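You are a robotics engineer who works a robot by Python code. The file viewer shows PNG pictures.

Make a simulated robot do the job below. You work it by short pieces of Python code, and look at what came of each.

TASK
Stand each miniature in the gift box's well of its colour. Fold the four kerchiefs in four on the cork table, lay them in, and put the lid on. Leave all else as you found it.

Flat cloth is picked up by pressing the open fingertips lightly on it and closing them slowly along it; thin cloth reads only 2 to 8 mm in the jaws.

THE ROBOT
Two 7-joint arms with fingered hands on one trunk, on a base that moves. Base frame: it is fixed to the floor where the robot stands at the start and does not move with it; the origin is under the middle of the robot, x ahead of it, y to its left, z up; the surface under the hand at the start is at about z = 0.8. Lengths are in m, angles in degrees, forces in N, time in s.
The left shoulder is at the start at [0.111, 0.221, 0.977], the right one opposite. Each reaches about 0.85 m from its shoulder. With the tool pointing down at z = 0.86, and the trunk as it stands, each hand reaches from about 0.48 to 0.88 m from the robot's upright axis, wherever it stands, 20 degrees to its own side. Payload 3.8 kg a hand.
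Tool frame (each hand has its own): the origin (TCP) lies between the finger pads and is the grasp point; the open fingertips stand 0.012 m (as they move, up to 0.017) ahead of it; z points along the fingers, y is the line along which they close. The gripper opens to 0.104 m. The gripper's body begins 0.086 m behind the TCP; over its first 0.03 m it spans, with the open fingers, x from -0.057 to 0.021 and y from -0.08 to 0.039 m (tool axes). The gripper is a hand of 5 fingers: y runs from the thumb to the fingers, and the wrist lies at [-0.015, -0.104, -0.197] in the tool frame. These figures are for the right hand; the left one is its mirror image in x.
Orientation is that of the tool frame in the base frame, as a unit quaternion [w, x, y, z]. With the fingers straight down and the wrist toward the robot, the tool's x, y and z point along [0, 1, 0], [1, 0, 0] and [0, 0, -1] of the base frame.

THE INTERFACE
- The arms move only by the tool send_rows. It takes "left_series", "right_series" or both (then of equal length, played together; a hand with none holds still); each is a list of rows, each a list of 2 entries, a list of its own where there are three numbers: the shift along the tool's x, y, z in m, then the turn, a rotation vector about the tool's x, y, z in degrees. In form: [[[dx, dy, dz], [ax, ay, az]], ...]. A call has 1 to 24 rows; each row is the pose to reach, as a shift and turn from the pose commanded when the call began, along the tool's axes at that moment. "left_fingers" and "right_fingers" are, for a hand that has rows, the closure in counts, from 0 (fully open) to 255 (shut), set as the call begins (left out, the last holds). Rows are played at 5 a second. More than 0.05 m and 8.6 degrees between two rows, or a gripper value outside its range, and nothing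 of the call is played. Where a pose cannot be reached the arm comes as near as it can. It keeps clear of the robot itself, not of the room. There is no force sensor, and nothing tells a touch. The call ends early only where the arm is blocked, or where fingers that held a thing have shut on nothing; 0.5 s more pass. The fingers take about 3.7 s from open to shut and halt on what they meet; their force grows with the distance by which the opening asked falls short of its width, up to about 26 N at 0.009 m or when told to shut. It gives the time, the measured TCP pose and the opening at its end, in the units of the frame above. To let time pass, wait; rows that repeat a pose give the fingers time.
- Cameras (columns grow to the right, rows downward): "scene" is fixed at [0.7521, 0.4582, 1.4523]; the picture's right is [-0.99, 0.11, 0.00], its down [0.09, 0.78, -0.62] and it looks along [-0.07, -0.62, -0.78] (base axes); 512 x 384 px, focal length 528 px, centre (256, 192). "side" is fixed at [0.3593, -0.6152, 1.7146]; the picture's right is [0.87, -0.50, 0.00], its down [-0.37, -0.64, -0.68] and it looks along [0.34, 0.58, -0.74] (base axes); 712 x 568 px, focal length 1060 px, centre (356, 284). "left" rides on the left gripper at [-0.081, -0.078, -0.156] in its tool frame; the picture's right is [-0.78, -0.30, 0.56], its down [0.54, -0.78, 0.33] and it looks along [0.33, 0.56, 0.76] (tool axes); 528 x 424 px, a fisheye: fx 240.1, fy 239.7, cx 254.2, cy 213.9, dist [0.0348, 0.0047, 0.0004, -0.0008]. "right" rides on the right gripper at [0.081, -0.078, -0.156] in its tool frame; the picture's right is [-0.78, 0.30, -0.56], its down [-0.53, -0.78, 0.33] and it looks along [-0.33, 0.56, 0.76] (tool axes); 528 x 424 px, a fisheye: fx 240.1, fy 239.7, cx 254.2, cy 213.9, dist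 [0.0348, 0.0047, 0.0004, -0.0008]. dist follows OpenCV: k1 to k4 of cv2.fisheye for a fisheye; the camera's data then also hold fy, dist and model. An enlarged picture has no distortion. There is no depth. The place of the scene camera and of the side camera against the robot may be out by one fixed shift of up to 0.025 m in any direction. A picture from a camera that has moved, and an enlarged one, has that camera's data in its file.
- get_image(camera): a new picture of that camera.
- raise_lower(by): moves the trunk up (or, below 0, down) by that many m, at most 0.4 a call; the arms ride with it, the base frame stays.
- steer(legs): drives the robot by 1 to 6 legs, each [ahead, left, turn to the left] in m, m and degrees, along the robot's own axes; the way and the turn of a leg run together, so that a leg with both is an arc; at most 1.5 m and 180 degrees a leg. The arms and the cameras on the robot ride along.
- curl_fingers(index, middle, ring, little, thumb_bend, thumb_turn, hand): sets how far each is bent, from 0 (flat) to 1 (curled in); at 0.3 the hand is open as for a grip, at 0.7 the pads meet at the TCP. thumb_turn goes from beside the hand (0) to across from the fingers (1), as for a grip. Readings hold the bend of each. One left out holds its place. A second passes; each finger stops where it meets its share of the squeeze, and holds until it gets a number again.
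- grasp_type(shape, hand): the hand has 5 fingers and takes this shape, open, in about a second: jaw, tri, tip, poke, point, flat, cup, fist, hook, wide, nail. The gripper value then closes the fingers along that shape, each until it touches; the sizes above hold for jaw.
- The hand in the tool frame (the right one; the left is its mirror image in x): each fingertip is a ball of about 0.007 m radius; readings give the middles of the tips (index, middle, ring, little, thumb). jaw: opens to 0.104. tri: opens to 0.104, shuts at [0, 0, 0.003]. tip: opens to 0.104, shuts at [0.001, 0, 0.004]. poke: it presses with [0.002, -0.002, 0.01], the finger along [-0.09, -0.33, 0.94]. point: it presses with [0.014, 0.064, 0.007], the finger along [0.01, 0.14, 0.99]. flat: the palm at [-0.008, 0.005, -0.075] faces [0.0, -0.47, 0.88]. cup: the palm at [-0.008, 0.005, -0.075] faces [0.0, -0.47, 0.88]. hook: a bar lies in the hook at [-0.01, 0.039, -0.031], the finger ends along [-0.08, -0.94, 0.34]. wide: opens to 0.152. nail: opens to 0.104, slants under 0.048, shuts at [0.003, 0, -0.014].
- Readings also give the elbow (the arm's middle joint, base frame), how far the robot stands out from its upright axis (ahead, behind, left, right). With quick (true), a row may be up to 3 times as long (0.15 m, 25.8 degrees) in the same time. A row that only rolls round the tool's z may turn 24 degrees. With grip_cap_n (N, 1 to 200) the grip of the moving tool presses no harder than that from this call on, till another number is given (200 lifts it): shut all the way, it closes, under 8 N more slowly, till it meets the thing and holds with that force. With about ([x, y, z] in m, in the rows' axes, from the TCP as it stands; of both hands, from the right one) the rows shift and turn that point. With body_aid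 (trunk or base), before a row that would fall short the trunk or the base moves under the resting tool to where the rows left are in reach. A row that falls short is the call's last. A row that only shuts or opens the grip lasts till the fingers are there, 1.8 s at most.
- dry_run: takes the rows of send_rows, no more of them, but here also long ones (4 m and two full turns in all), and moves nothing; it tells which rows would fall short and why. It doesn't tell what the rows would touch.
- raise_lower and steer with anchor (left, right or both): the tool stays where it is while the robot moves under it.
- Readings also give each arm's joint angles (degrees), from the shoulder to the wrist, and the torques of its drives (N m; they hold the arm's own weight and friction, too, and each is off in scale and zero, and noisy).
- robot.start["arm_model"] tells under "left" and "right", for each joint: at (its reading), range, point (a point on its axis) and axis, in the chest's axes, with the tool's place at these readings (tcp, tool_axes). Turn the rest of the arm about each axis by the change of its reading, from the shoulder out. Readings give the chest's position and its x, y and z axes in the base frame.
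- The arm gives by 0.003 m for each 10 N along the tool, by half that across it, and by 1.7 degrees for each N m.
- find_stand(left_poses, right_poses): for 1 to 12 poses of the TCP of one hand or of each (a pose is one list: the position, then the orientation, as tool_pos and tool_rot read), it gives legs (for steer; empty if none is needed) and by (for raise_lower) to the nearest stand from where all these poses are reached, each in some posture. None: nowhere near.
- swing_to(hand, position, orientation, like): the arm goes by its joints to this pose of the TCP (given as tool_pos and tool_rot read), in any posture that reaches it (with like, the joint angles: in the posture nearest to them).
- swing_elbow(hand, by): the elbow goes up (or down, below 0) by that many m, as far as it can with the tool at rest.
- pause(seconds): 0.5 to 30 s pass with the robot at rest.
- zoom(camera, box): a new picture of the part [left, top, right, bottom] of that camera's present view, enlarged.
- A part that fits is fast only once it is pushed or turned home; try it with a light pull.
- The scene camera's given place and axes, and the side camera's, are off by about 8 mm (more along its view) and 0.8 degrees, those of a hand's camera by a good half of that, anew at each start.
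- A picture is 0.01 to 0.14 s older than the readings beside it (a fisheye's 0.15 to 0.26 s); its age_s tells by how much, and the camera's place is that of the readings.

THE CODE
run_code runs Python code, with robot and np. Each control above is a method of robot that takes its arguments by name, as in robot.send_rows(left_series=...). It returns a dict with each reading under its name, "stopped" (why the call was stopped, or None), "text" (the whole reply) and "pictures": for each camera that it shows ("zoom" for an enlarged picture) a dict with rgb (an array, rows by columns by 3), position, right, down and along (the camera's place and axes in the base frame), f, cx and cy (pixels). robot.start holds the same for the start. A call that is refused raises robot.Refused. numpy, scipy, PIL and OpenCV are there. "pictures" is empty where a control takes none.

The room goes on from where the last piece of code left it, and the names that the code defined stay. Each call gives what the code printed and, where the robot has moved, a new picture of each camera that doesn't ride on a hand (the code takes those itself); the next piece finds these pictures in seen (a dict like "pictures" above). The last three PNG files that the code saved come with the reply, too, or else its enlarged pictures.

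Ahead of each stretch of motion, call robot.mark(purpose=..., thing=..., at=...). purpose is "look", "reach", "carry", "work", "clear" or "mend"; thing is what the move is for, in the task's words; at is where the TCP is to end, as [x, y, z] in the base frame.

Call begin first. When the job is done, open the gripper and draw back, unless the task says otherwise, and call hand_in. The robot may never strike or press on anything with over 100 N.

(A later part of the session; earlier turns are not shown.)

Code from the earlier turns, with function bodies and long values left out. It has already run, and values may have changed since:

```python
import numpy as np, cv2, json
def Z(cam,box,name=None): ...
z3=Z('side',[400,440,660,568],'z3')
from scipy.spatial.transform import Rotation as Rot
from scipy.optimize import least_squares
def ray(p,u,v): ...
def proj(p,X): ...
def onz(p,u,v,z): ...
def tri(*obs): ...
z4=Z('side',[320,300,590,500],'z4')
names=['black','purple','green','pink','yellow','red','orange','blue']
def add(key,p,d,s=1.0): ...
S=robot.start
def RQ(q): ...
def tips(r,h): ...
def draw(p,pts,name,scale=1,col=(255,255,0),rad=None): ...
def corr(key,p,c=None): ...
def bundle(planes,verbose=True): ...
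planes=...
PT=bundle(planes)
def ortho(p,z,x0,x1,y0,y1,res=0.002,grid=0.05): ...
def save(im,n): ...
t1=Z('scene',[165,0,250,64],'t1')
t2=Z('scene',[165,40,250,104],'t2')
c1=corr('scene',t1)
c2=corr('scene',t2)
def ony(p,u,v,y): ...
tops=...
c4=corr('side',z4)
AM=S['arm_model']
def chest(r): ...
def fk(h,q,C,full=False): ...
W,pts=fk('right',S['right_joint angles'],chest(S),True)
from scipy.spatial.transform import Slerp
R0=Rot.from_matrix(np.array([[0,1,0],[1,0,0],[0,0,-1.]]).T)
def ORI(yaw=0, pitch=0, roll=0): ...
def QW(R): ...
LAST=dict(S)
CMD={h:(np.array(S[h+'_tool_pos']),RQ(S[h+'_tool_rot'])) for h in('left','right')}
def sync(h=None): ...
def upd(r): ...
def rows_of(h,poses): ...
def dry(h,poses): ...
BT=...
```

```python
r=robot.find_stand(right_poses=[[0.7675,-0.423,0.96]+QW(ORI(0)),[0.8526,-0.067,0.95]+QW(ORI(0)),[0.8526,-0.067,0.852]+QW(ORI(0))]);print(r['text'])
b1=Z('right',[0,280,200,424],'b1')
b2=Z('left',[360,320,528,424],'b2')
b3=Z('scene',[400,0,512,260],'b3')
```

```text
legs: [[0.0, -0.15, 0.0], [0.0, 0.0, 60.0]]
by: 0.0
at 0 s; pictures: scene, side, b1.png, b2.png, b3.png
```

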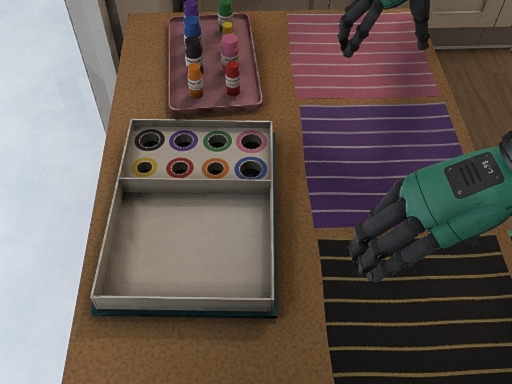

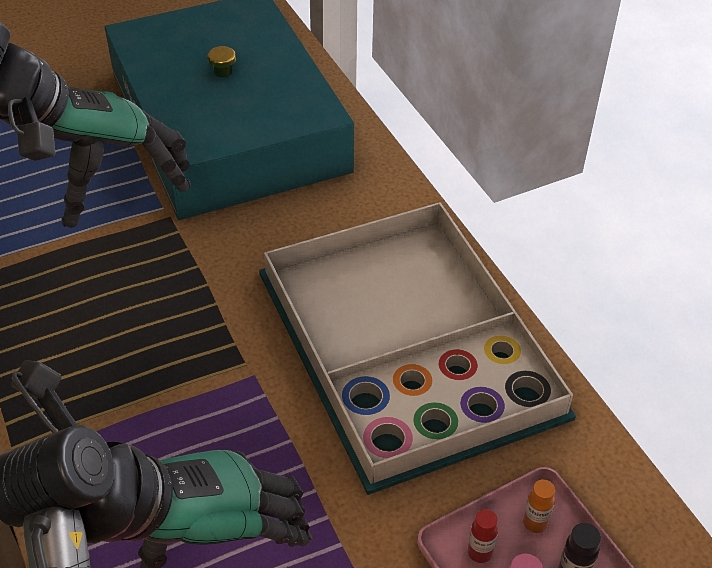

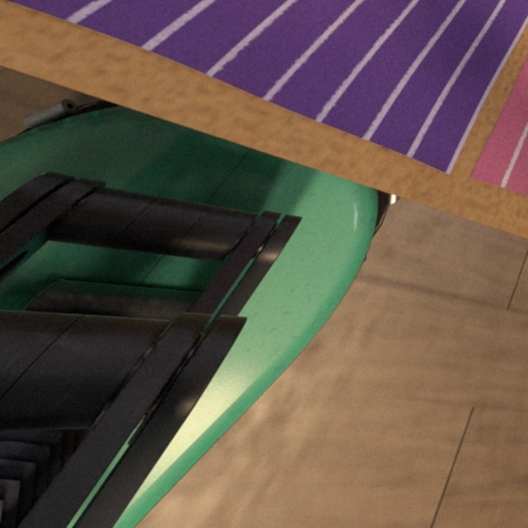

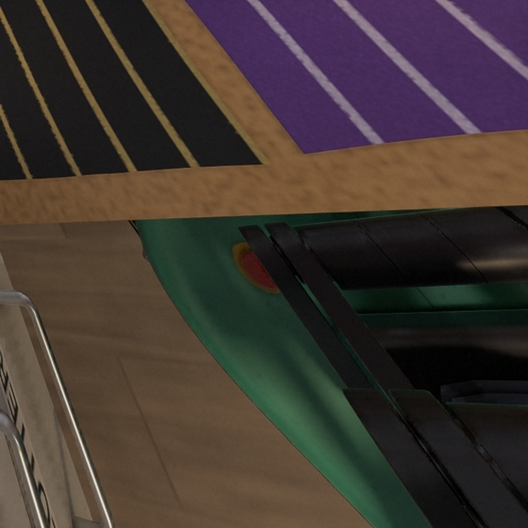

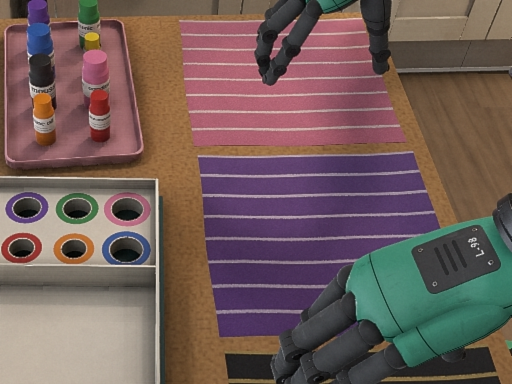

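```python
def mir(p):
    q=dict(p);M=np.array([1,-1,1.])
    for k in('position','right','down','along'): q[k]=np.array(p[k])*M
    return q
cb1=corr('right',b1);cb2=corr('left',b2)
print(tri((cb2,238,227),(mir(cb1),301,218)))
print(tri((cb2,343,389),(mir(cb1),246,318)))
print(tri((cb2,343,389),(cb1,0,312)))
for z in (0.1,0.2,0.3): print(z,onz(cb1,378,200,z),onz(cb2,134,222,z))
for z in (0,0.2,0.4,0.6): print('wire',z,onz(cb2,25,297,z),onz(cb2,110,527,z))
print('edge',onz(cb1,0,68,0.803),onz(cb1,527,237,0.803),onz(cb2,0,224,0.803),onz(cb2,527,205,0.803))
b4=Z('left',[150,330,440,424],'b4')
b5=Z('right',[100,330,400,424],'b5')
```

```text
(array([0.157 , 0.13  , 0.3449]), [8.38132140070047e-06, 8.381321400675098e-06])
(array([0.1622, 0.1286, 0.5746]), [0.00040591824918680857, 0.0004059182491868514])
(array([-0.0593,  0.1361,  0.1517]), [0.014725783372983317, 0.014725783372983275])
0.1 [ 0.1259 -0.2625  0.1   ] [0.0784 0.2871 0.1   ]
0.2 [ 0.1538 -0.246   0.2   ] [0.1168 0.27   0.2   ]
0.3 [ 0.1817 -0.2295  0.3   ] [0.1553 0.253  0.3   ]
wire 0 [-0.0504  0.6015  0.    ] [-0.3171  0.613   0.    ]
wire 0.2 [0.0425 0.5147 0.2   ] [-0.177   0.5241  0.2   ]
wire 0.4 [0.1354 0.4278 0.4   ] [-0.0369  0.4352  0.4   ]
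wire 0.6 [0.2283 0.341  0.6   ] [0.1032 0.3464 0.6   ]
edge [0.3394 0.0431 0.803 ] [ 0.319  -0.2665  0.803 ] [0.3555 0.2501 0.803 ] [0.3394 0.0158 0.803 ]
at 0 s; pictures: b4.png, b5.png
```

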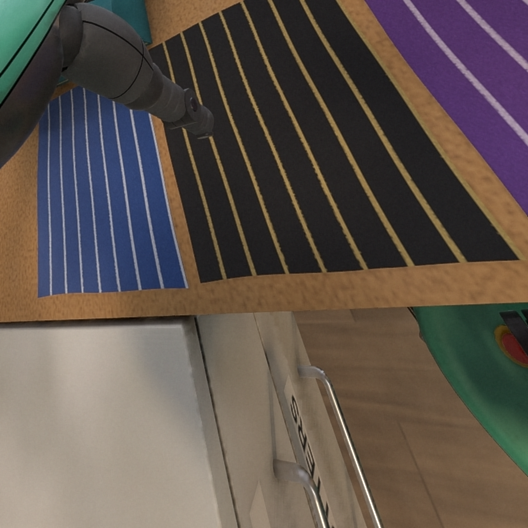

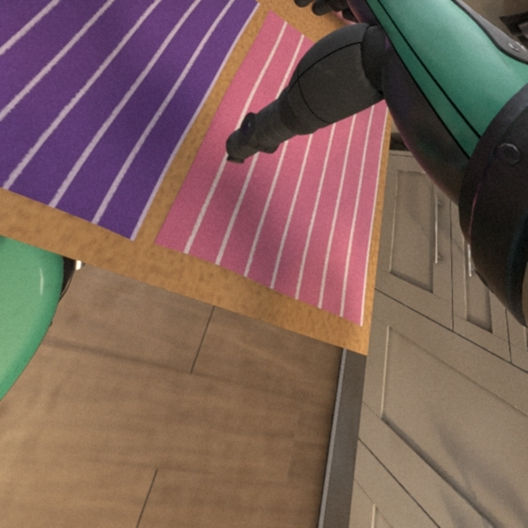

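```python
def fs(**k):
    r=robot.find_stand(**k); return r['text'].replace('\n',' ')
print(fs(right_poses=[[0.8526,-0.067,0.91]+QW(ORI(10))]))
print(fs(right_poses=[[0.8526,-0.067,0.852]+QW(ORI(10))]))
print(fs(right_poses=[[0.82,-0.22,0.9]+QW(ORI(0))]))
print(fs(right_poses=[[0.86,-0.22,0.9]+QW(ORI(0))],left_poses=[[0.86,0.22,0.9]+QW(ORI(0))]))
print(fs(right_poses=[[0.83,-0.22,0.9]+QW(ORI(0))],left_poses=[[0.83,0.22,0.9]+QW(ORI(0))]))
print('cloths')
for y0,x0 in((-0.34,0.335),(-0.07,0.355),(0.2,0.375),(0.48,0.395)):
    print(fs(right_poses=[[x0+0.01,y0-0.11,0.81]+QW(ORI(0)),[x0+0.24,y0-0.11,0.81]+QW(ORI(0))],left_poses=[[x0+0.01,y0+0.11,0.81]+QW(ORI(0)),[x0+0.24,y0+0.11,0.81]+QW(ORI(0))]))
print(fs(left_poses=[[0.79,0.47,0.9]+QW(ORI(0)),[0.78,0.0,0.97]+QW(ORI(0))]))
def ik(h,p,R,C,q0,w=0.002):
    lo,hi=np.array(AM[h]['range']).T
    def f(q):
        W=fk(h,q,C)
        return np.r_[(W[:3,3]-p)*100,(Rot.from_matrix(W[:3,:3])*R.inv()).as_rotvec()*30,(q-q0)*w]
    s=least_squares(f,np.clip(q0,lo+1.1,hi-1.1),bounds=(lo+1,hi-1))
    return s.x,np.linalg.norm(s.fun[:3])/100,np.degrees(np.linalg.norm(s.fun[3:6])/30)
def baseT(x,y,hd):
    T=np.eye(4);T[:3,:3]=Rot.from_euler('z',hd,degrees=True).as_matrix();T[:2,3]=x,y;return T
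C0=chest(S)
for hd in (10,15,20,25):
    C=baseT(0,0,hd)@C0
    print(hd)
    for p in ([0.7675,-0.423,0.95],[0.8526,-0.067,0.95],[0.8457,-0.122,0.95],[0.69,-0.10,0.86]):
        q,e,a=ik('right',np.array(p),ORI(0),C,np.array(S['right_joint angles']));print(np.round(q),round(e,4),round(a,1))
```

```text
legs: [[0.0, 0.0, 60.0]] by: 0.0
legs: [[0.0, 0.0, 60.0]] by: 0.0
legs: [[0.0, -0.075, 0.0], [0.0, 0.0, 30.0]] by: 0.0
legs: None by: None
legs: None by: None
cloths
legs: [[0.0, 0.0, -15.0]] by: 0.0
legs: [[0.0, 0.075, 0.0], [0.0, 0.0, -15.0]] by: 0.1
legs: [[-0.075, 0.15, 0.0]] by: 0.0
legs: None by: None
legs: [[0.0, 0.075, 0.0], [0.0, 0.0, -30.0]] by: 0.0
10
[118.  56. -63.  47.  71. -79.  -3.] 0.0 0.0
[125.   5. -73.  11.  64. -70.  17.] 0.0079 1.1
[123.  15. -72.  21.  64. -73.  16.] 0.0001 0.0
[106.  50. -71.  98.  58. -84.  54.] 0.0 0.0
15
[116.  65. -61.  51.  71. -81.  -3.] 0.0 0.0
[123.  19. -73.  27.  62. -75.  22.] 0.0001 0.0
[121.  30. -72.  40.  63. -77.  23.] 0.0 0.0
[105.  59. -69. 103.  59. -85.  55.] 0.0 0.0
20
[115.  74. -59.  55.  72. -82.  -3.] 0.0 0.0
[121.  32. -72.  42.  61. -79.  28.] 0.0 0.0
[119.  41. -70.  50.  62. -80.  25.] 0.0 0.0
[103.  68. -68. 107.  61. -85.  56.] 0.0 0.0
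25
[114.  82. -58.  57.  72. -82.  -5.] 0.0 0.0
[120.  43. -71.  52.  60. -81.  30.] 0.0 0.0
[118.  51. -69.  57.  61. -82.  27.] 0.0 0.0
[102.  78. -67. 111.  63. -84.  56.] 0.0 0.0
at 0 s; pictures: scene, side
```

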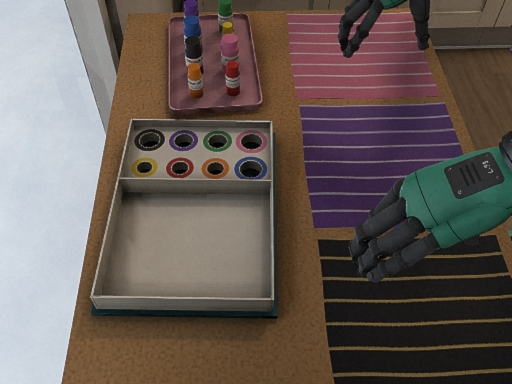

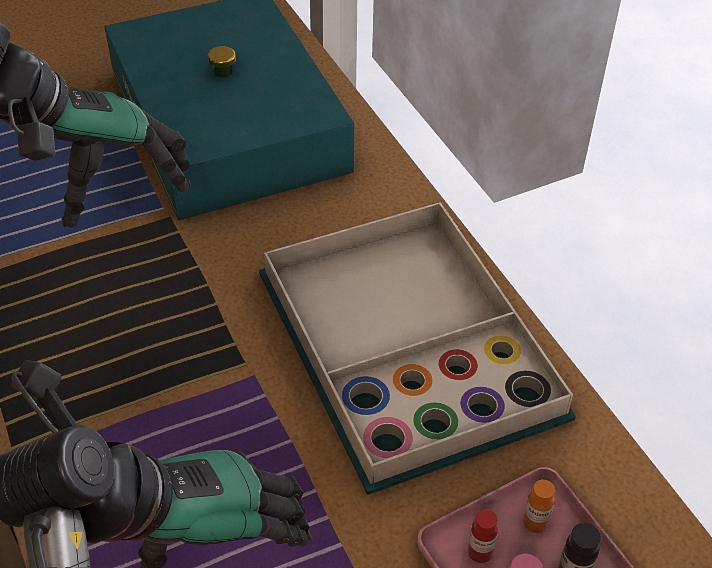

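```python
robot.mark(purpose='reach',thing='blue miniature',at=[0.769,-0.363,0.868])
r=upd(robot.steer(legs=[[0,0,20]],anchor='both')); print(r['text'])
r=upd(robot.grasp_type(shape='tri',hand='right')); print(r['text'])
sync()
def G(c):
    return robot.get_image(camera=c)['pictures'][c]
pr=G('right');pl=G('left');save(pr['rgb'],'r');save(pl['rgb'],'l')
```

```text
t: 3.0
left_tool_pos: [0.5533, 0.1901, 0.9762]
left_tool_rot: [0.001, 0.708, 0.707, 0.005]
left_opening: 0.1037
left_shape: jaw
left_bend: [0.3, 0.3, 0.3, 0.3, 0.3, 0.97]
left_fingertips: [[-0.0057, 0.0579, 0.0024], [0.0106, 0.0591, 0.005], [0.0278, 0.0587, 0.0004], [0.0427, 0.0564, -0.0185], [0.0011, -0.0587, 0.0023]]
left_joint angles: [117.4, 28.0, -65.2, 98.0, 69.9, -93.3, 48.2]
left_joint torques: [14.68, 0.96, 6.89, -0.37, -0.59, 0.53, -0.01]
left_elbow: [0.2619, 0.431, 1.0221]
right_tool_pos: [0.4775, -0.1777, 0.9332]
right_tool_rot: [-0.001, 0.708, 0.706, 0.001]
right_opening: 0.1037
right_shape: jaw
right_bend: [0.3, 0.3, 0.3, 0.3, 0.3, 0.97]
right_fingertips: [[0.0069, 0.0581, 0.0032], [-0.0103, 0.0586, 0.004], [-0.0285, 0.0596, -0.0007], [-0.0423, 0.0571, -0.0186], [0.0001, -0.0586, 0.0018]]
right_joint angles: [110.5, 97.9, -52.0, 143.4, 87.6, -95.1, 60.9]
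right_joint torques: [3.66, -0.33, 6.23, -3.23, -0.73, 0.23, 0.05]
right_elbow: [0.2409, -0.463, 0.9971]
trunk travel left (down, up): [-0.082, 0.374]
robot x, y, heading: [0.002, 0.0026, 17.1]
stands out: [0.66, 0.35, 0.41, 0.58]
chest position: [0.0703, 0.0216, 0.9925]
chest axes: [[0.8928, 0.2756, -0.3563], [-0.2949, 0.9555, 0.0001], [0.3405, 0.105, 0.9344]]
cut short: leg 1
t: 4.0
left_tool_pos: [0.5531, 0.19, 0.9764]
left_tool_rot: [0.001, 0.708, 0.707, 0.005]
left_opening: 0.1037
left_shape: jaw
left_bend: [0.3, 0.3, 0.3, 0.3, 0.3, 0.97]
left_fingertips: [[-0.0057, 0.0579, 0.0024], [0.0106, 0.0591, 0.005], [0.0278, 0.0587, 0.0004], [0.0427, 0.0564, -0.0185], [0.0011, -0.0587, 0.0023]]
left_joint angles: [117.4, 28.1, -65.2, 98.0, 69.9, -93.3, 48.2]
left_joint torques: [14.89, 0.41, 6.48, -0.87, -0.62, 0.46, -0.04]
left_elbow: [0.2619, 0.431, 1.0221]
right_tool_pos: [0.4773, -0.1779, 0.9333]
right_tool_rot: [-0.001, 0.708, 0.706, 0.001]
right_opening: 0.1022
right_shape: tri
right_bend: [0.31, 0.3, 0.94, 0.92, 0.3, 0.97]
right_fingertips: [[0.008, 0.0579, 0.0031], [-0.0081, 0.0594, 0.0036], [-0.0245, -0.0068, -0.0531], [-0.036, -0.0085, -0.0553], [0.0001, -0.0586, 0.0018]]
right_joint angles: [110.5, 97.9, -51.9, 143.4, 87.5, -95.1, 60.9]
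right_joint torques: [4.02, -0.3, 6.21, -2.97, -0.71, 0.32, 0.02]
right_elbow: [0.2409, -0.463, 0.9971]
trunk travel left (down, up): [-0.082, 0.374]
robot x, y, heading: [0.002, 0.0026, 17.0]
stands out: [0.66, 0.35, 0.41, 0.58]
chest position: [0.0702, 0.0215, 0.9925]
chest axes: [[0.893, 0.2753, -0.3561], [-0.2946, 0.9556, 0.0001], [0.3403, 0.1048, 0.9344]]
at 4 s; pictures: scene, side, r.png, l.png
```

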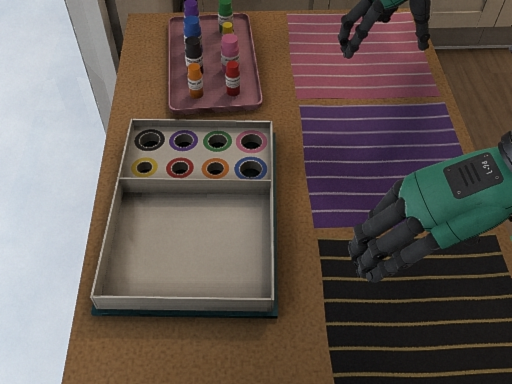

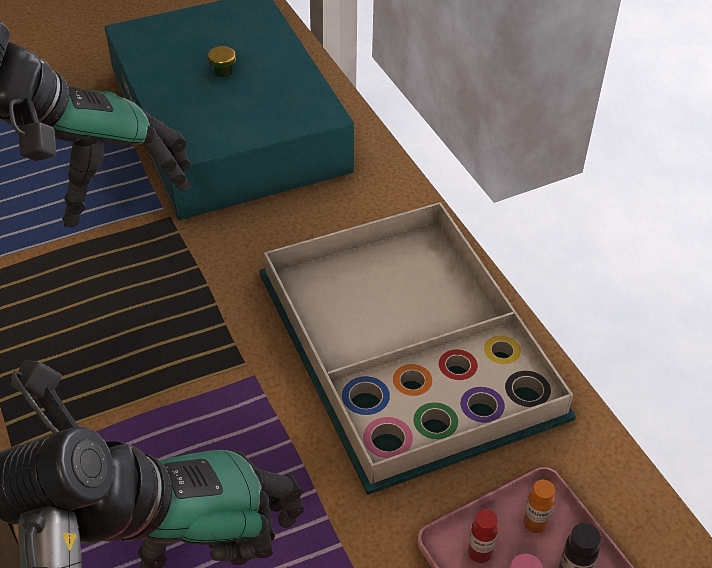

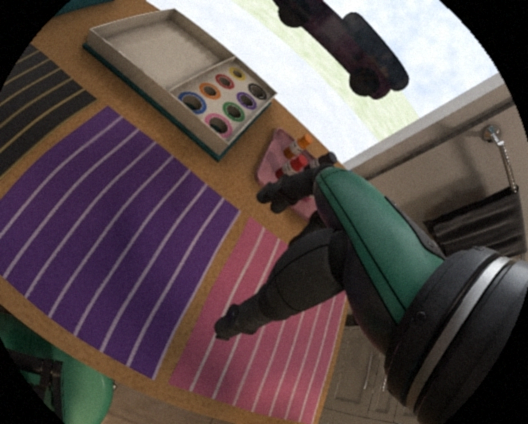

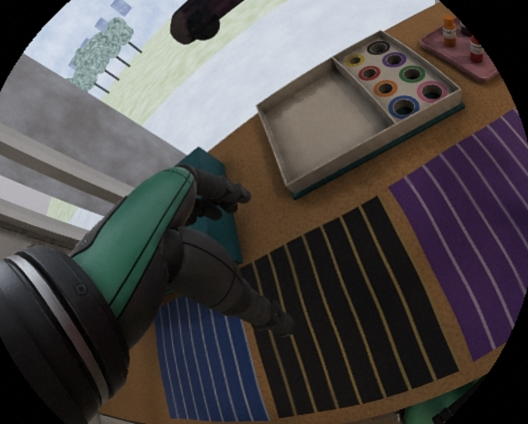

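```python
def path(p0,Rs,wps,step=0.04,astep=7.0,r=0.03,ease=True,nmin=1,endstep=None):
    """rounded polyline through wps [(p,R)], resampled into rows with easing"""
    ps=[np.array(p0,float)]+[np.array(w[0],float) for w in wps]; Rr=[Rs]+[w[1] for w in wps]
    n=len(ps); sl=Slerp(np.arange(n),Rot.concatenate(Rr))
    D=[];U=[]
    def lin(a,b,ua,ub,k=30):
        for t in np.linspace(0,1,k,endpoint=False): D.append(a+(b-a)*t);U.append(ua+(ub-ua)*t)
    cur=ps[0];cu=0
    for i in range(1,n-1):
        l1=np.linalg.norm(ps[i]-ps[i-1]);l2=np.linalg.norm(ps[i+1]-ps[i])
        f1=min(r/max(l1,1e-9),0.5);f2=min(r/max(l2,1e-9),0.5)
        a=ps[i]+(ps[i-1]-ps[i])*f1;b=ps[i]+(ps[i+1]-ps[i])*f2
        lin(cur,a,cu,i-f1)
        for t in np.linspace(0,1,20,endpoint=False):
            D.append((1-t)**2*a+2*t*(1-t)*ps[i]+t*t*b);U.append((1-t)**2*(i-f1)+2*t*(1-t)*i+t*t*(i+f2))
        cur=b;cu=i+f2
    lin(cur,ps[-1],cu,n-1);D.append(ps[-1]);U.append(n-1)
    D=np.array(D);U=np.clip(np.array(U),0,n-1);RR=sl(U)
    ds=np.maximum(np.linalg.norm(np.diff(D,axis=0),axis=1)/step,np.degrees((RR[:-1].inv()*RR[1:]).magnitude())/astep)+1e-9
    s=np.r_[0,np.cumsum(ds)];L=s[-1]
    N=max(nmin,int(np.ceil(L)))
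    while True:
        w=np.ones(N)
        if ease and N>=3:
            w[0]=0.55;w[-1]=0.35
            if N>=5: w[-2]=0.75
        if w.sum()>=L*0.999 or N>=60: break
        N+=1
    t=np.cumsum(w)/w.sum()*L
    return [(np.array([np.interp(x,s,D[:,k]) for k in range(3)]),sl(np.interp(x,s,U))) for x in t]
def cnt(w): return int(round(np.clip(255*(1-w/0.104),0,255)))
def short(r,hs):
    o=f"t={r['t']} stopped={r['stopped']}"
    for h in hs:
        e=np.array(r[h+'_tool_pos'])-CMD[h][0]; a=np.degrees((RQ(r[h+'_tool_rot'])*CMD[h][1].inv()).as_rotvec())
        o+=f"\n {h}: pos {r[h+'_tool_pos']} err_mm {np.round(e*1000,1)} rot_err {np.round(a,1)} open {r[h+'_opening']} q {r[h+'_joint angles']}"
    ex=[l for l in r['text'].split('\n') if not any(l.startswith(k) for k in('t:','left_','right_','trunk travel','robot x','stands out','chest'))]
    print(o,*ex)
def send(series,fingers=None,quiet=False,**kw):
    n=max(len(v) for v in series.values())
    series={h:v+[v[-1]]*(n-len(v)) for h,v in series.items()}
    for i in range(0,n,24):
        a={}
        for h,v in series.items():
            a[h+'_series']=rows_of(h,v[i:i+24])
            if fingers and fingers.get(h) is not None and i==0: a[h+'_fingers']=fingers[h]
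        r=upd(robot.send_rows(**a,**kw))
        for h,v in series.items(): CMD[h]=(np.array(v[i:i+24][-1][0],float),v[i:i+24][-1][1])
        if r['stopped'] or not quiet: short(r,series.keys())
        if r['stopped']:
            for h in series: sync(h)
            break
    return r
def go(h,wps,f=None,cap=None,quiet=False,**k):
    wps=[(w[0],w[1]) if isinstance(w,tuple) else (w,CMD[h][1]) for w in wps]
    kw={'grip_cap_n':cap} if cap else {}
    return send({h:path(*CMD[h],wps,**k)},{h:f},quiet=quiet,**kw)
def grip(h,f,cap=None,n=1,quiet=False):
    kw={'grip_cap_n':cap} if cap else {}
    return send({h:[CMD[h]]*n},{h:f},quiet=quiet,**kw)
YB=ORI(0)
pp=path(*CMD['right'],[([0.70,-0.32,0.935],YB),([0.7688,-0.363,0.905],YB)])
print(len(pp),dry('right',pp))
r=send({'right':pp},{'right':cnt(0.044)})
print(r['right_fingertips'])
pr=G('right');save(pr['rgb'],'r')
```

```text
11 every row is in reach
right fingertips at the last pose, as now bent (base frame): [[0.827, -0.355, 0.903], [0.828, -0.372, 0.902], [0.762, -0.388, 0.959], [0.76, -0.399, 0.962], [0.71, -0.363, 0.904]]
t=6.8 stopped=None
 right: pos [0.7682, -0.3637, 0.9048] err_mm [-0.6 -0.7 -0.2] rot_err [-0.2  0.2 -0.1] open 0.0445 q [105.3, 72.4, -59.4, 68.3, 72.0, -76.4, 9.7] right joints allow a turn about the tool's z of: [100.0, -50.0]
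[[0.0094, 0.0297, 0.0041], [-0.0093, 0.029, 0.0037], [-0.0258, -0.0066, -0.0543], [-0.0357, -0.0075, -0.0625], [0.0004, -0.0299, 0.0022]]
at 7 s; pictures: scene, side, r.png
```

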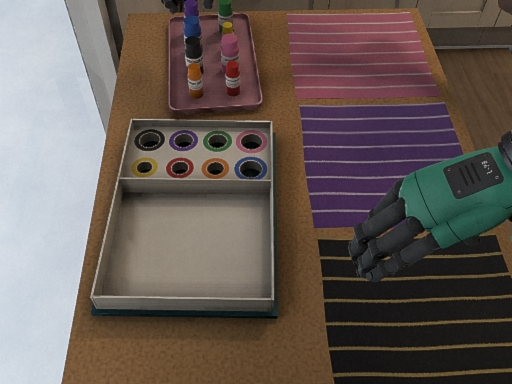

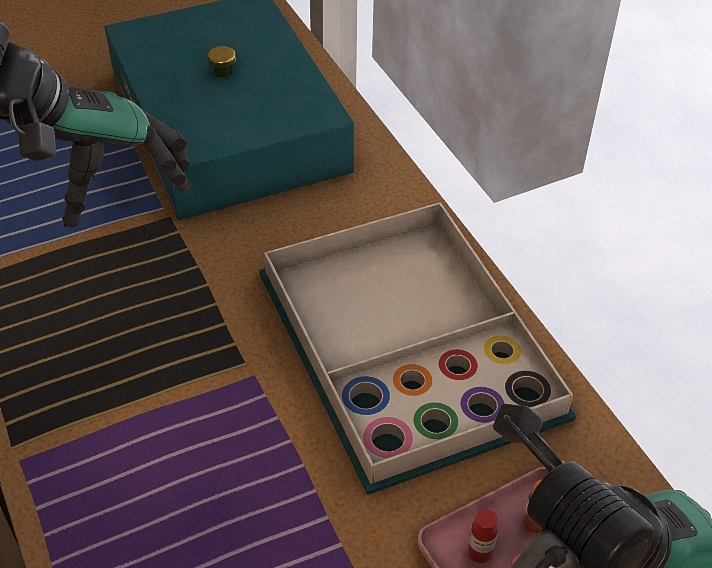

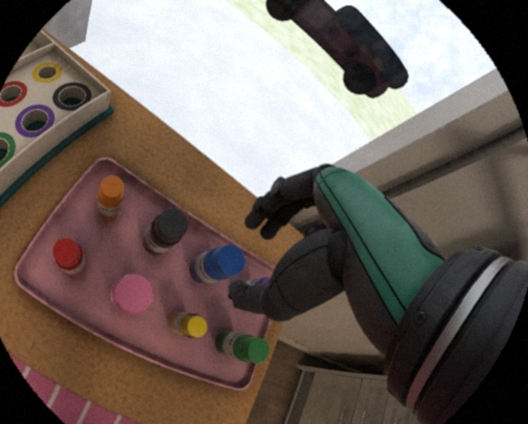

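```python
CAPD={'orange':0.0195,'black':0.0253,'blue':0.0265,'purple':0.0237,'red':0.0193,'pink':0.0272,'yellow':0.0177,'green':0.0235}
BODY={'orange':0.0240,'black':0.0305,'blue':0.0325,'purple':0.0282,'red':0.0238,'pink':0.0323,'yellow':0.022,'green':0.028}
def circ(c,r,n=60):
    t=np.linspace(0,2*np.pi,n);return np.array(c)+r*np.c_[np.cos(t),np.sin(t),0*t]
def overlay(p,curves,name,pts=(),scale=1):
    im=np.ascontiguousarray(p['rgb']).copy()
    if scale!=1: im=cv2.resize(im,None,fx=scale,fy=scale,interpolation=cv2.INTER_CUBIC)
    for c in curves:
        uv=proj(p,c)*scale+(scale-1)/2
        if np.abs(uv).max()<5000: cv2.polylines(im,[np.round(uv*16).astype(np.int32)],False,(0,255,255),1,cv2.LINE_AA,4)
    for X in pts:
        uv=proj(p,X)*scale
        if np.abs(uv).max()<5000: cv2.circle(im,tuple(int(a) for a in np.round(uv)),2,(255,255,0),-1)
    if name: save(im,name)
    return im
h1=Z('right',[40,160,220,340],'h1');h2=Z('right',[150,200,300,380],'h2')
overlay(corr('right',h1),[circ(BT[n],CAPD[n]/2) for n in BT],'h1o')
overlay(corr('right',h2),[circ(BT[n],CAPD[n]/2) for n in BT],'h2o',pts=tips(LAST,'right'))
h3=Z('right',[0,30,130,160],'h3')
```

```text
at 7 s; pictures: h1o.png, h2o.png, h3.png
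```

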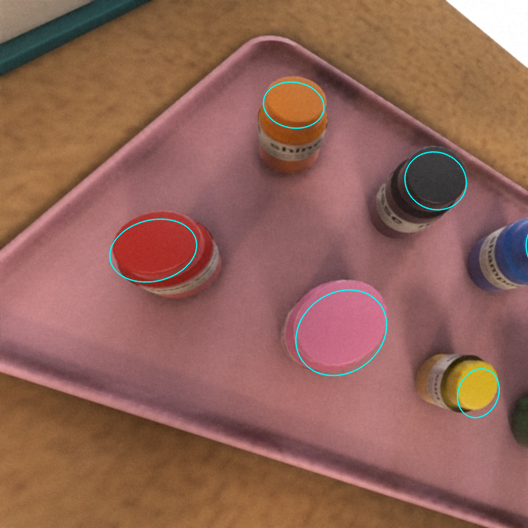

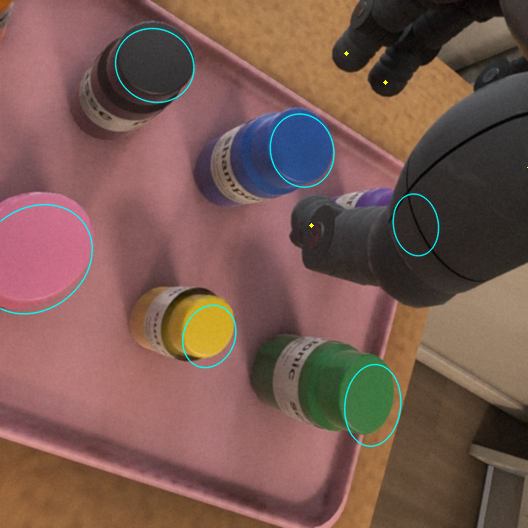

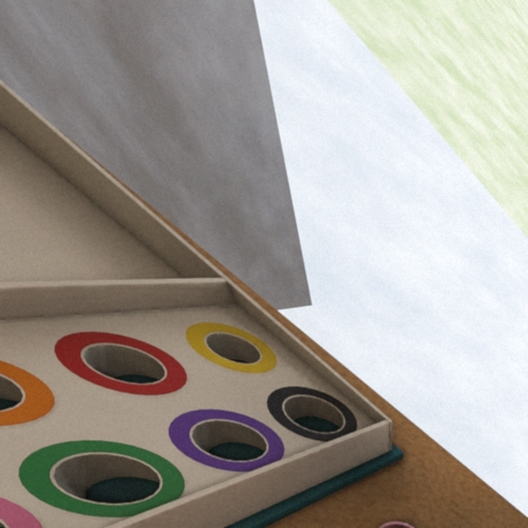

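```python
add('right',h1,{'orange_t':(295,99),'red_t':(154,244),'black_t':(433,177),'pink_t':(341,325),'yellow_t':(477,383)},1.5)
add('right',h2,{'blue_t':(303,147),'yellow_t':(208.5,331),'green_t':(370,398),'black_t':(154,60)},1.5)
add('scene',t1,{'purple_t':(155,19),'blue_t':(156,122),'green_t':(361,2),'yellow_t':(376,151),'pink_t':(389,234),'black_t':(165,246)},1.5)
add('scene',t2,{'orange_t':(174.5,163),'red_t':(405,148)},1.5)
add('right',h3,{'yellow':(233,347),'red':(123,363),'black':(314,414),'purple':(228,441),'green':(106,479)},1.5)
PT=bundle(planes)
for n,X in PT.items(): print(n,X)
```

```text
scene pnk_pp [2.0383 0.2496]
right yellow_t [0.323  5.0065]
scene [-0.7439  0.0371 -0.2147] [-0.0061  0.0024 -0.0241]
side [ 0.3259  0.2443 -0.4768] [-0.0042  0.0102 -0.0095]
left [-0.6041 -0.228   0.6694] [-0.0011  0.0014  0.0019]
right [ 0.11    0.0682 -0.4667] [0.0009 0.0014 0.0044]
cost 26.049347103434894 295
black [ 0.8467 -0.1213  0.8296]
purple [ 0.7942 -0.1146  0.8296]
green [ 0.7418 -0.1082  0.8298]
pink [ 0.6895 -0.1017  0.8297]
yellow [ 0.8535 -0.0659  0.8299]
red [ 0.801  -0.0594  0.8297]
orange [ 0.7488 -0.0529  0.8298]
blue [ 0.6964 -0.0462  0.8297]
Bpm [ 0.8742 -0.1573  0.8429]
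Bmm [ 0.6543 -0.1292  0.8427]
Bmp [0.6913 0.1757 0.8427]
Bpp [0.912  0.1485 0.8426]
orange_t [ 0.7702 -0.2425  0.868 ]
red_t [ 0.7066 -0.242   0.8678]
black_t [ 0.7698 -0.3022  0.8755]
pur_pm [ 0.5977 -0.1996  0.8039]
pur_pp [0.6173 0.0498 0.8039]
blk_pm [0.6143 0.0717 0.804 ]
pnk_pp [ 0.5982 -0.2159  0.8038]
pnk_pm [ 0.5785 -0.4707  0.8039]
blk_pp [0.6347 0.3222 0.8039]
blk_mm [0.3633 0.0901 0.8039]
pur_mp [0.3668 0.0699 0.8039]
pur_mm [ 0.3456 -0.1848  0.8039]
pnk_mp [ 0.3455 -0.2022  0.8039]
Lth [0.4934 0.1914 0.9735]
Lix [0.6108 0.185  0.9747]
Llit [0.61   0.2343 0.9947]
Rth [ 0.4189 -0.1776  0.9318]
Rix [ 0.5349 -0.1714  0.9305]
Lmid [0.6121 0.2014 0.9722]
Rmid [ 0.5357 -0.1882  0.9292]
Rring [ 0.5369 -0.2065  0.9342]
pink_t [ 0.7061 -0.3019  0.8751]
yellow_t [ 0.7058 -0.3626  0.861 ]
blue_t [ 0.7705 -0.3637  0.8749]
green_t [ 0.7054 -0.4217  0.8737]
at 7 s; pictures: none, as the robot has not moved
```

```python
for n in BT:
    if n+'_t' in PT: BT[n]=PT[n+'_t'].copy()
BT['purple']=np.array([0.7692,-0.422,0.8722])
def gp(n): return np.array(BT[n])+[-0.001,0,-0.006]
robot.mark(purpose='reach',thing='blue miniature',at=list(gp('blue')))
go('right',[(gp('blue'),YB)],step=0.02)
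r=grip('right',255,cap=10)
print(r['right_fingertips'],r['right_bend'])
pr=G('right');h2=Z('right',[190,190,310,310],'h2')
t1=Z('scene',[150,0,250,75],'t1')
```

```text
t=8.0 stopped=None
 right: pos [0.7695, -0.3639, 0.8688] err_mm [ 0.  -0.2 -0.1] rot_err [-0.2  0.2 -0.1] open 0.0445 q [100.2, 74.5, -60.1, 70.7, 73.3, -71.3, 11.3] right joints allow a turn about the tool's z of: [100.0, -50.0]
t=10.0 stopped=None
 right: pos [0.77, -0.3637, 0.8694] err_mm [ 0.5 -0.   0.5] rot_err [-0.1  0.1 -0.1] open 0.0211 q [100.3, 74.4, -60.0, 70.6, 73.2, -71.3, 11.3] right joints allow a turn about the tool's z of: [100.0, -50.0]
[[0.0092, 0.0179, 0.0041], [-0.0078, 0.0155, 0.0047], [-0.0246, -0.0067, -0.0607], [-0.0361, -0.0071, -0.0667], [0.0003, -0.0197, 0.0029]] [0.62, 0.64, 0.99, 1.0, 0.61, 1.0]
at 10 s; pictures: scene, side, h2.png, t1.png
```

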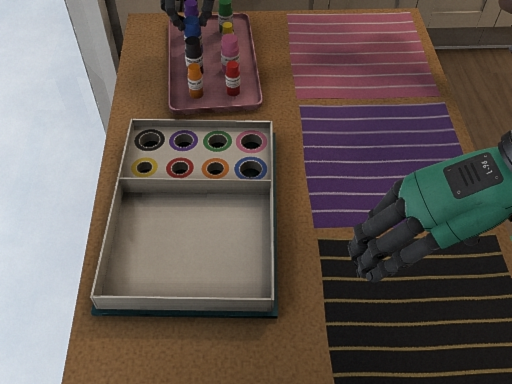

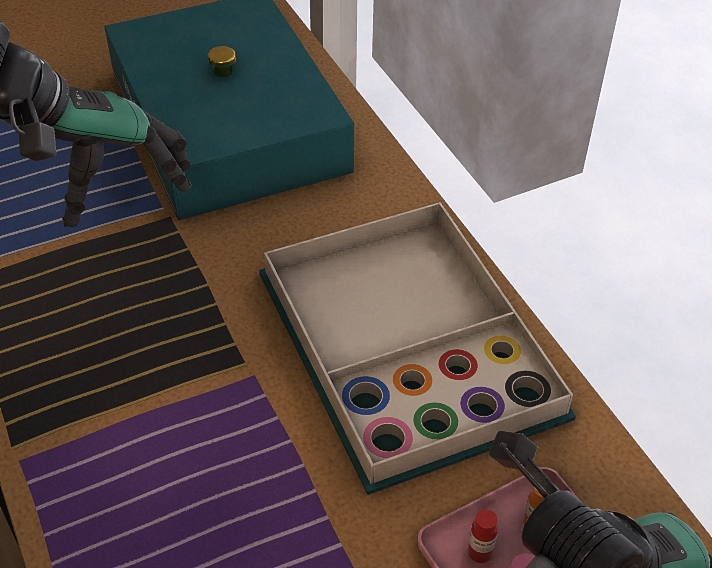

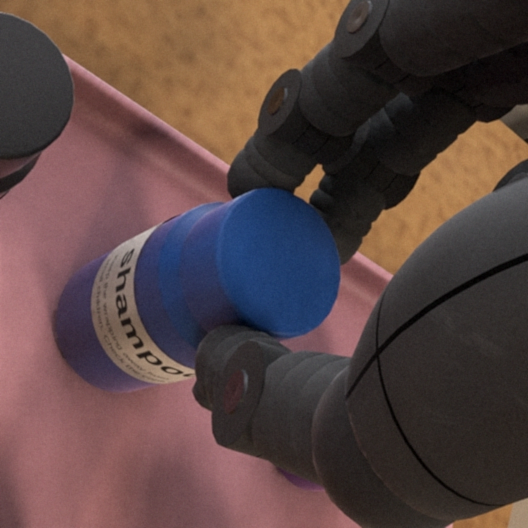

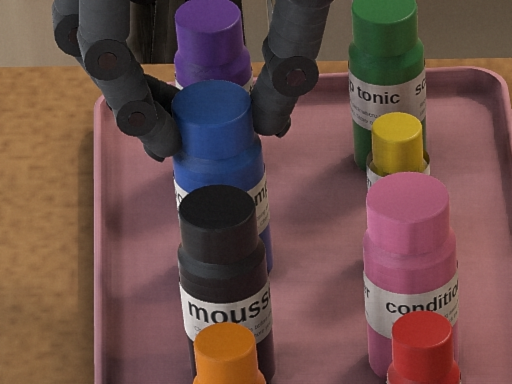

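```python
WELL={n:PT[n].copy() for n in names}
def carry(n,off=(0,0)):
    p=CMD['right'][0];w=WELL[n];L=p[2]-0.808
    tx,ty=w[0]-0.001+off[0],w[1]+off[1]
    robot.mark(purpose='carry',thing=n+' miniature',at=[tx,ty,float(p[2])+0.001])
    zc=0.893+L
    return go('right',[([p[0],p[1],zc+0.005],YB),([tx,ty,zc+0.005],YB),([tx,ty,0.8297+0.006+L],YB)],r=0.025)
r=carry('blue')
def boxat(cam,X,half):
    p=corr(cam,G(cam));u,v=proj(p,X);H,W=p['rgb'].shape[:2]
    b=[int(max(0,u-half)),int(max(0,v-half)),int(min(W,u+half)),int(min(H,v+half))]
    return corr(cam,Z(cam,b))
def views(n,cams=('scene','right','left')):
    X=WELL[n]+[0,0,0.028];V={}
    for c in cams: V[c]=boxat(c,X,{'scene':36,'right':48,'left':40,'side':60}[c])
    return V
V=views('blue',('scene','right','left','side'))
def sheet(ims,name,h=528):
    save(np.hstack([cv2.resize(i,(int(i.shape[1]*h/i.shape[0]),h),interpolation=cv2.INTER_CUBIC) if i.shape[0]!=h else i for i in ims]),name)
for c in ('scene','right','left'): overlay(V[c],[circ(WELL['blue'],0.0175)],'v'+c)
```

```text
t=13.1 stopped=None
 right: pos [0.6958, -0.0457, 0.8972] err_mm [0.4 0.5 0.6] rot_err [ 0.1 -0.1  0.2] open 0.0199 q [106.4, 51.5, -65.0, 98.3, 57.7, -92.3, 56.3] right joints allow a turn about the tool's z of: [110.0, -130.0]
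at 13 s; pictures: scene, side, vscene.png, vright.png, vleft.png
```

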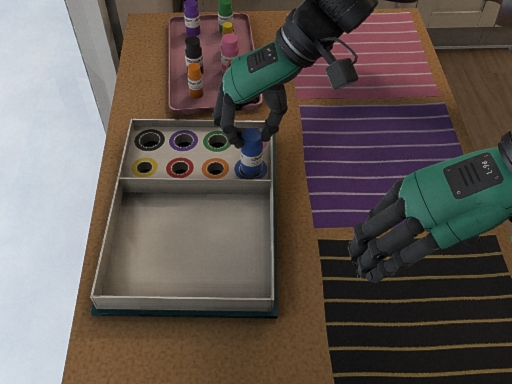

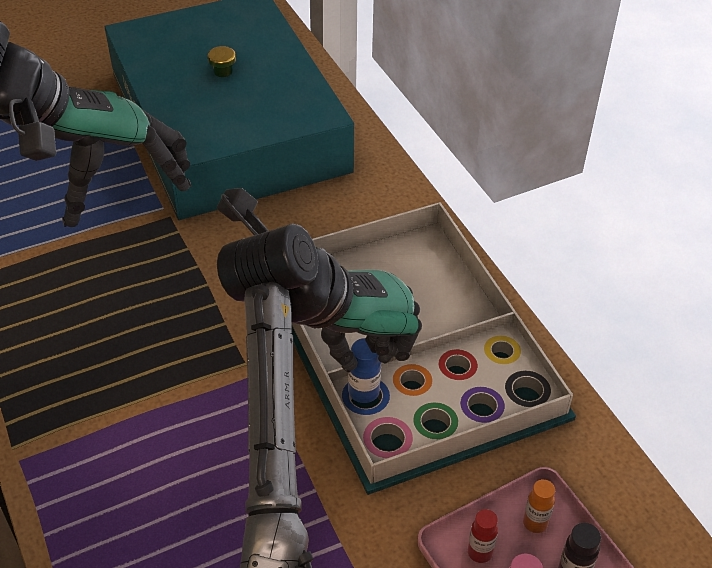

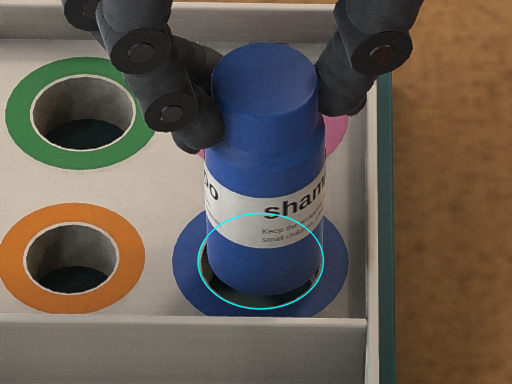

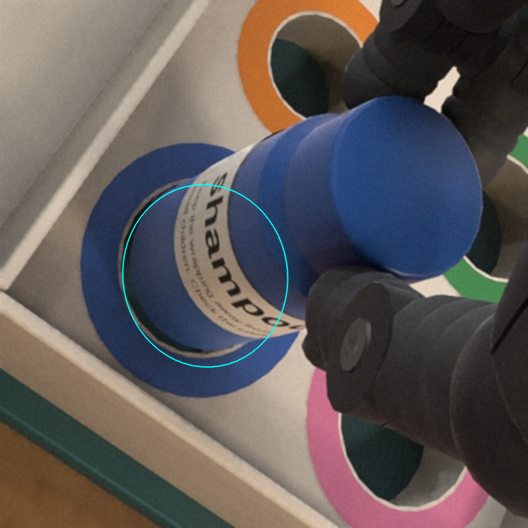

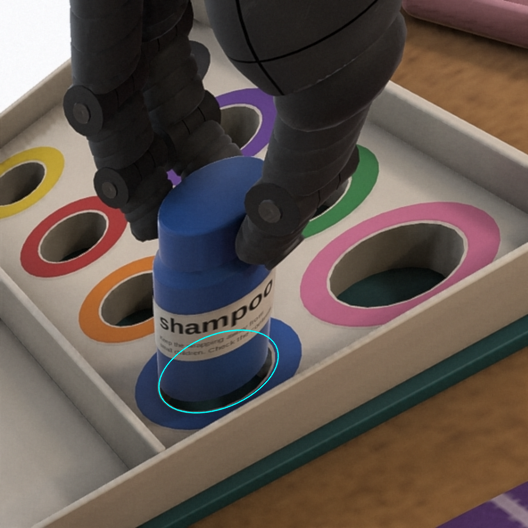

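```python
def sil(p,c0,c1,r):
    # silhouette lines of a cylinder from c0 to c1
    c0=np.array(c0);c1=np.array(c1);a=(c1-c0)/np.linalg.norm(c1-c0);o=[]
    n=np.cross(a,c0-p['position']);n/=np.linalg.norm(n)
    return [np.array([c0+s*r*n,c1+s*r*n]) for s in(1,-1)]
def showfit(n,V,d=(0,0),h=0.006,t=(0,0),name='fit'):
    w=WELL[n];b=w+[d[0]/1000,d[1]/1000,h];top=b+[t[0]/1000,t[1]/1000,0.045]
    ims=[overlay(V[c],[circ(b,BODY[n]/2)]+sil(V[c],b,top,BODY[n]/2)+[circ(w,BODY[n]/2+0.0085)],None) for c in V]
    ims=[cv2.resize(i,(int(i.shape[1]*480/i.shape[0]),480)) for i in ims]
    rows=[np.hstack(ims[i:i+2]) for i in range(0,len(ims),2)];Wm=max(r.shape[1] for r in rows)
    save(np.vstack([np.pad(r,((0,0),(0,Wm-r.shape[1]),(0,0))) for r in rows]),name)
showfit('blue',V)
```

```text
at 13 s; pictures: fit.png
```

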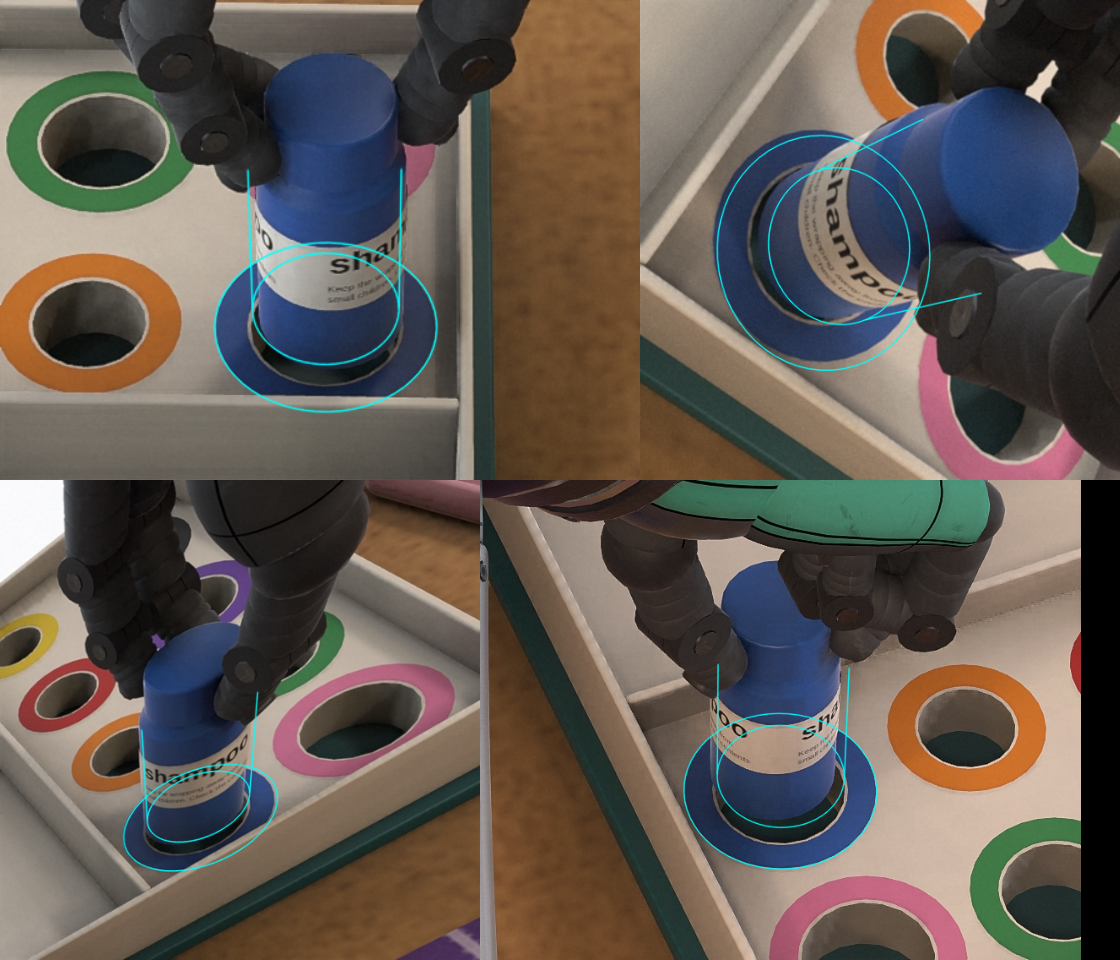

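```python
def seat(n,d,h=0.006):
    p=CMD['right'][0]+[-d[0]/1000,-d[1]/1000,0]
    dz=h+0.0180
    send({'right':[(p+[0,0,-0.001],YB),(p+[0,0,-h-0.001],YB),(p+[0,0,-h-0.008],YB),(p+[0,0,-dz+0.003],YB),(p+[0,0,-dz],YB)]})
seat('blue',(-1.0,1.7))
V=views('blue',('scene','right','left','side'));showfit('blue',V,h=-0.018)
```

```text
t=14.3 stopped=None
 right: pos [0.6968, -0.0475, 0.8744] err_mm [0.4 0.4 1.8] rot_err [ 0.1 -0.1  0.2] open 0.0199 q [103.7, 52.6, -65.5, 99.6, 56.2, -90.0, 57.2] right joints allow a turn about the tool's z of: [110.0, -130.0]
at 14 s; pictures: scene, side, fit.png
```

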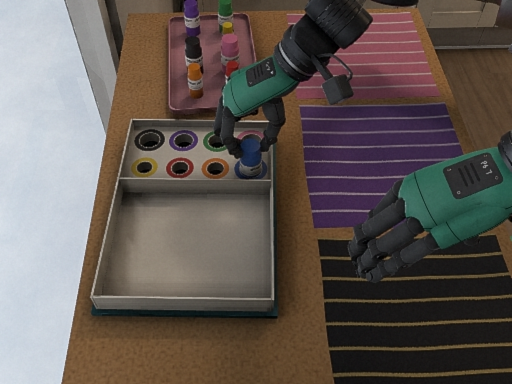

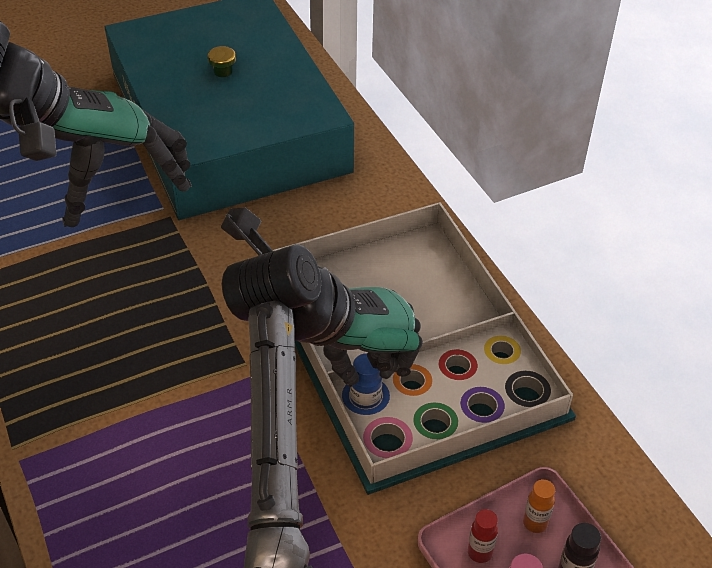

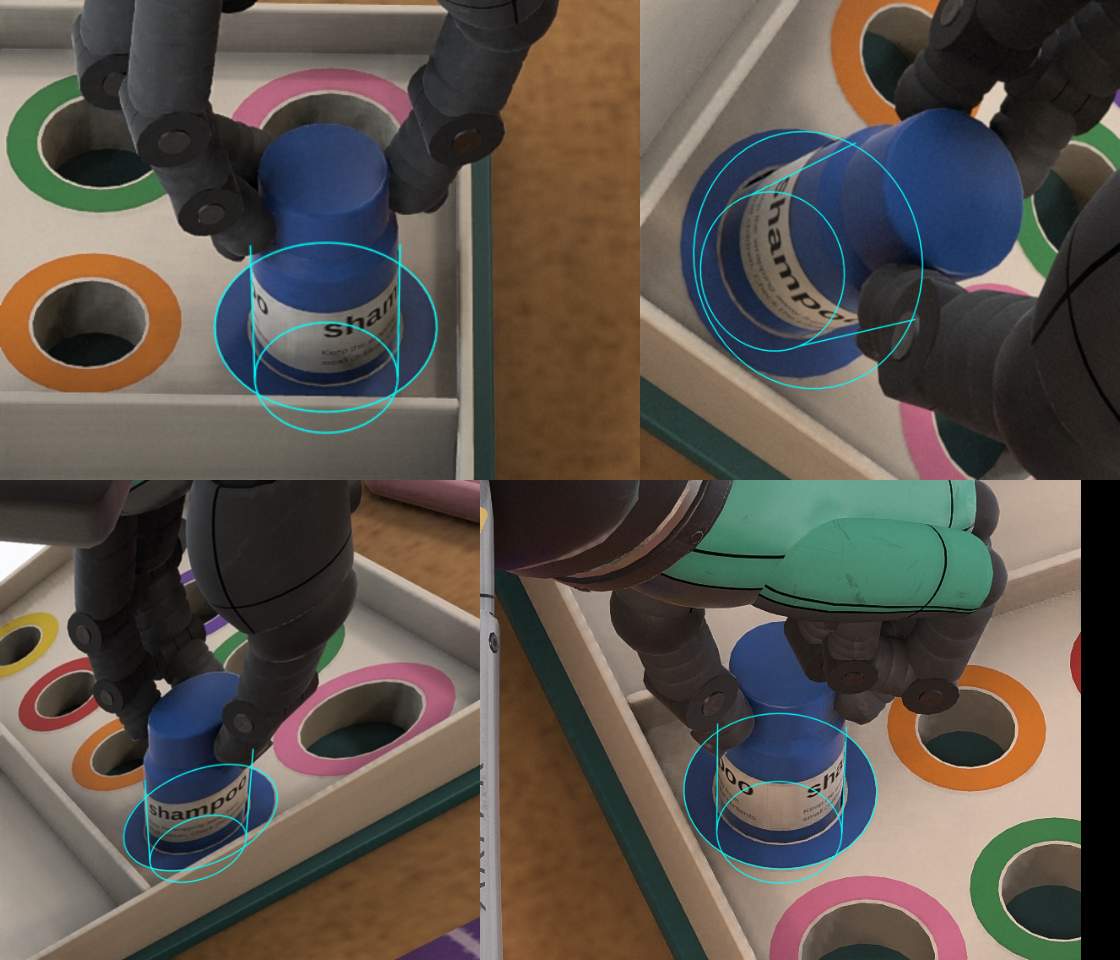

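```python
def fetch(prev,n,w=0.040):
    p=CMD['right'][0]
    robot.mark(purpose='clear',thing=prev+' miniature',at=[float(p[0]),float(p[1]),0.905])
    grip('right',cnt(w),quiet=True)
    g=gp(n)
    robot.mark(purpose='reach',thing=n+' miniature',at=[float(a) for a in g])
    go('right',[([p[0],p[1],0.915],YB),([g[0],g[1],0.915],YB),(g,YB)],r=0.018)
    r=grip('right',255,cap=10)
    print(r['right_fingertips'])
    return r
r=fetch('blue','orange')
if 0.008<r['right_opening']<0.025:
    carry('orange',(0.0007,-0.0012))
    V=views('orange',('scene','right','left','side'));showfit('orange',V)
```

```text
t=18.3 stopped=None
 right: pos [0.7695, -0.243, 0.8623] err_mm [ 0.3 -0.5  0.3] rot_err [-0.1 -0.1 -0.1] open 0.0386 q [100.0, 67.7, -62.1, 82.3, 65.1, -74.6, 29.5] right joints allow a turn about the tool's z of: [100.0, -80.0]
t=20.3 stopped=None
 right: pos [0.7692, -0.2428, 0.8626] err_mm [ 0.  -0.3  0.6] rot_err [-0.1 -0.1 -0.1] open 0.0109 q [100.0, 67.7, -62.0, 82.3, 65.1, -74.7, 29.5] right joints allow a turn about the tool's z of: [100.0, -80.0]
[[0.0092, 0.0115, 0.0043], [-0.0094, 0.0107, 0.0038], [-0.0241, -0.0067, -0.0598], [-0.0362, -0.0073, -0.0661], [0.0, -0.0162, 0.0023]]
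t=22.7 stopped=None
 right: pos [0.7494, -0.0541, 0.8901] err_mm [ 0.9 -0.   0.4] rot_err [ 0.2  0.  -0.1] open 0.0109 q [105.8, 46.6, -64.9, 84.9, 55.3, -87.3, 48.9] right joints allow a turn about the tool's z of: [90.0, -100.0]
at 23 s; pictures: scene, side, fit.png
```

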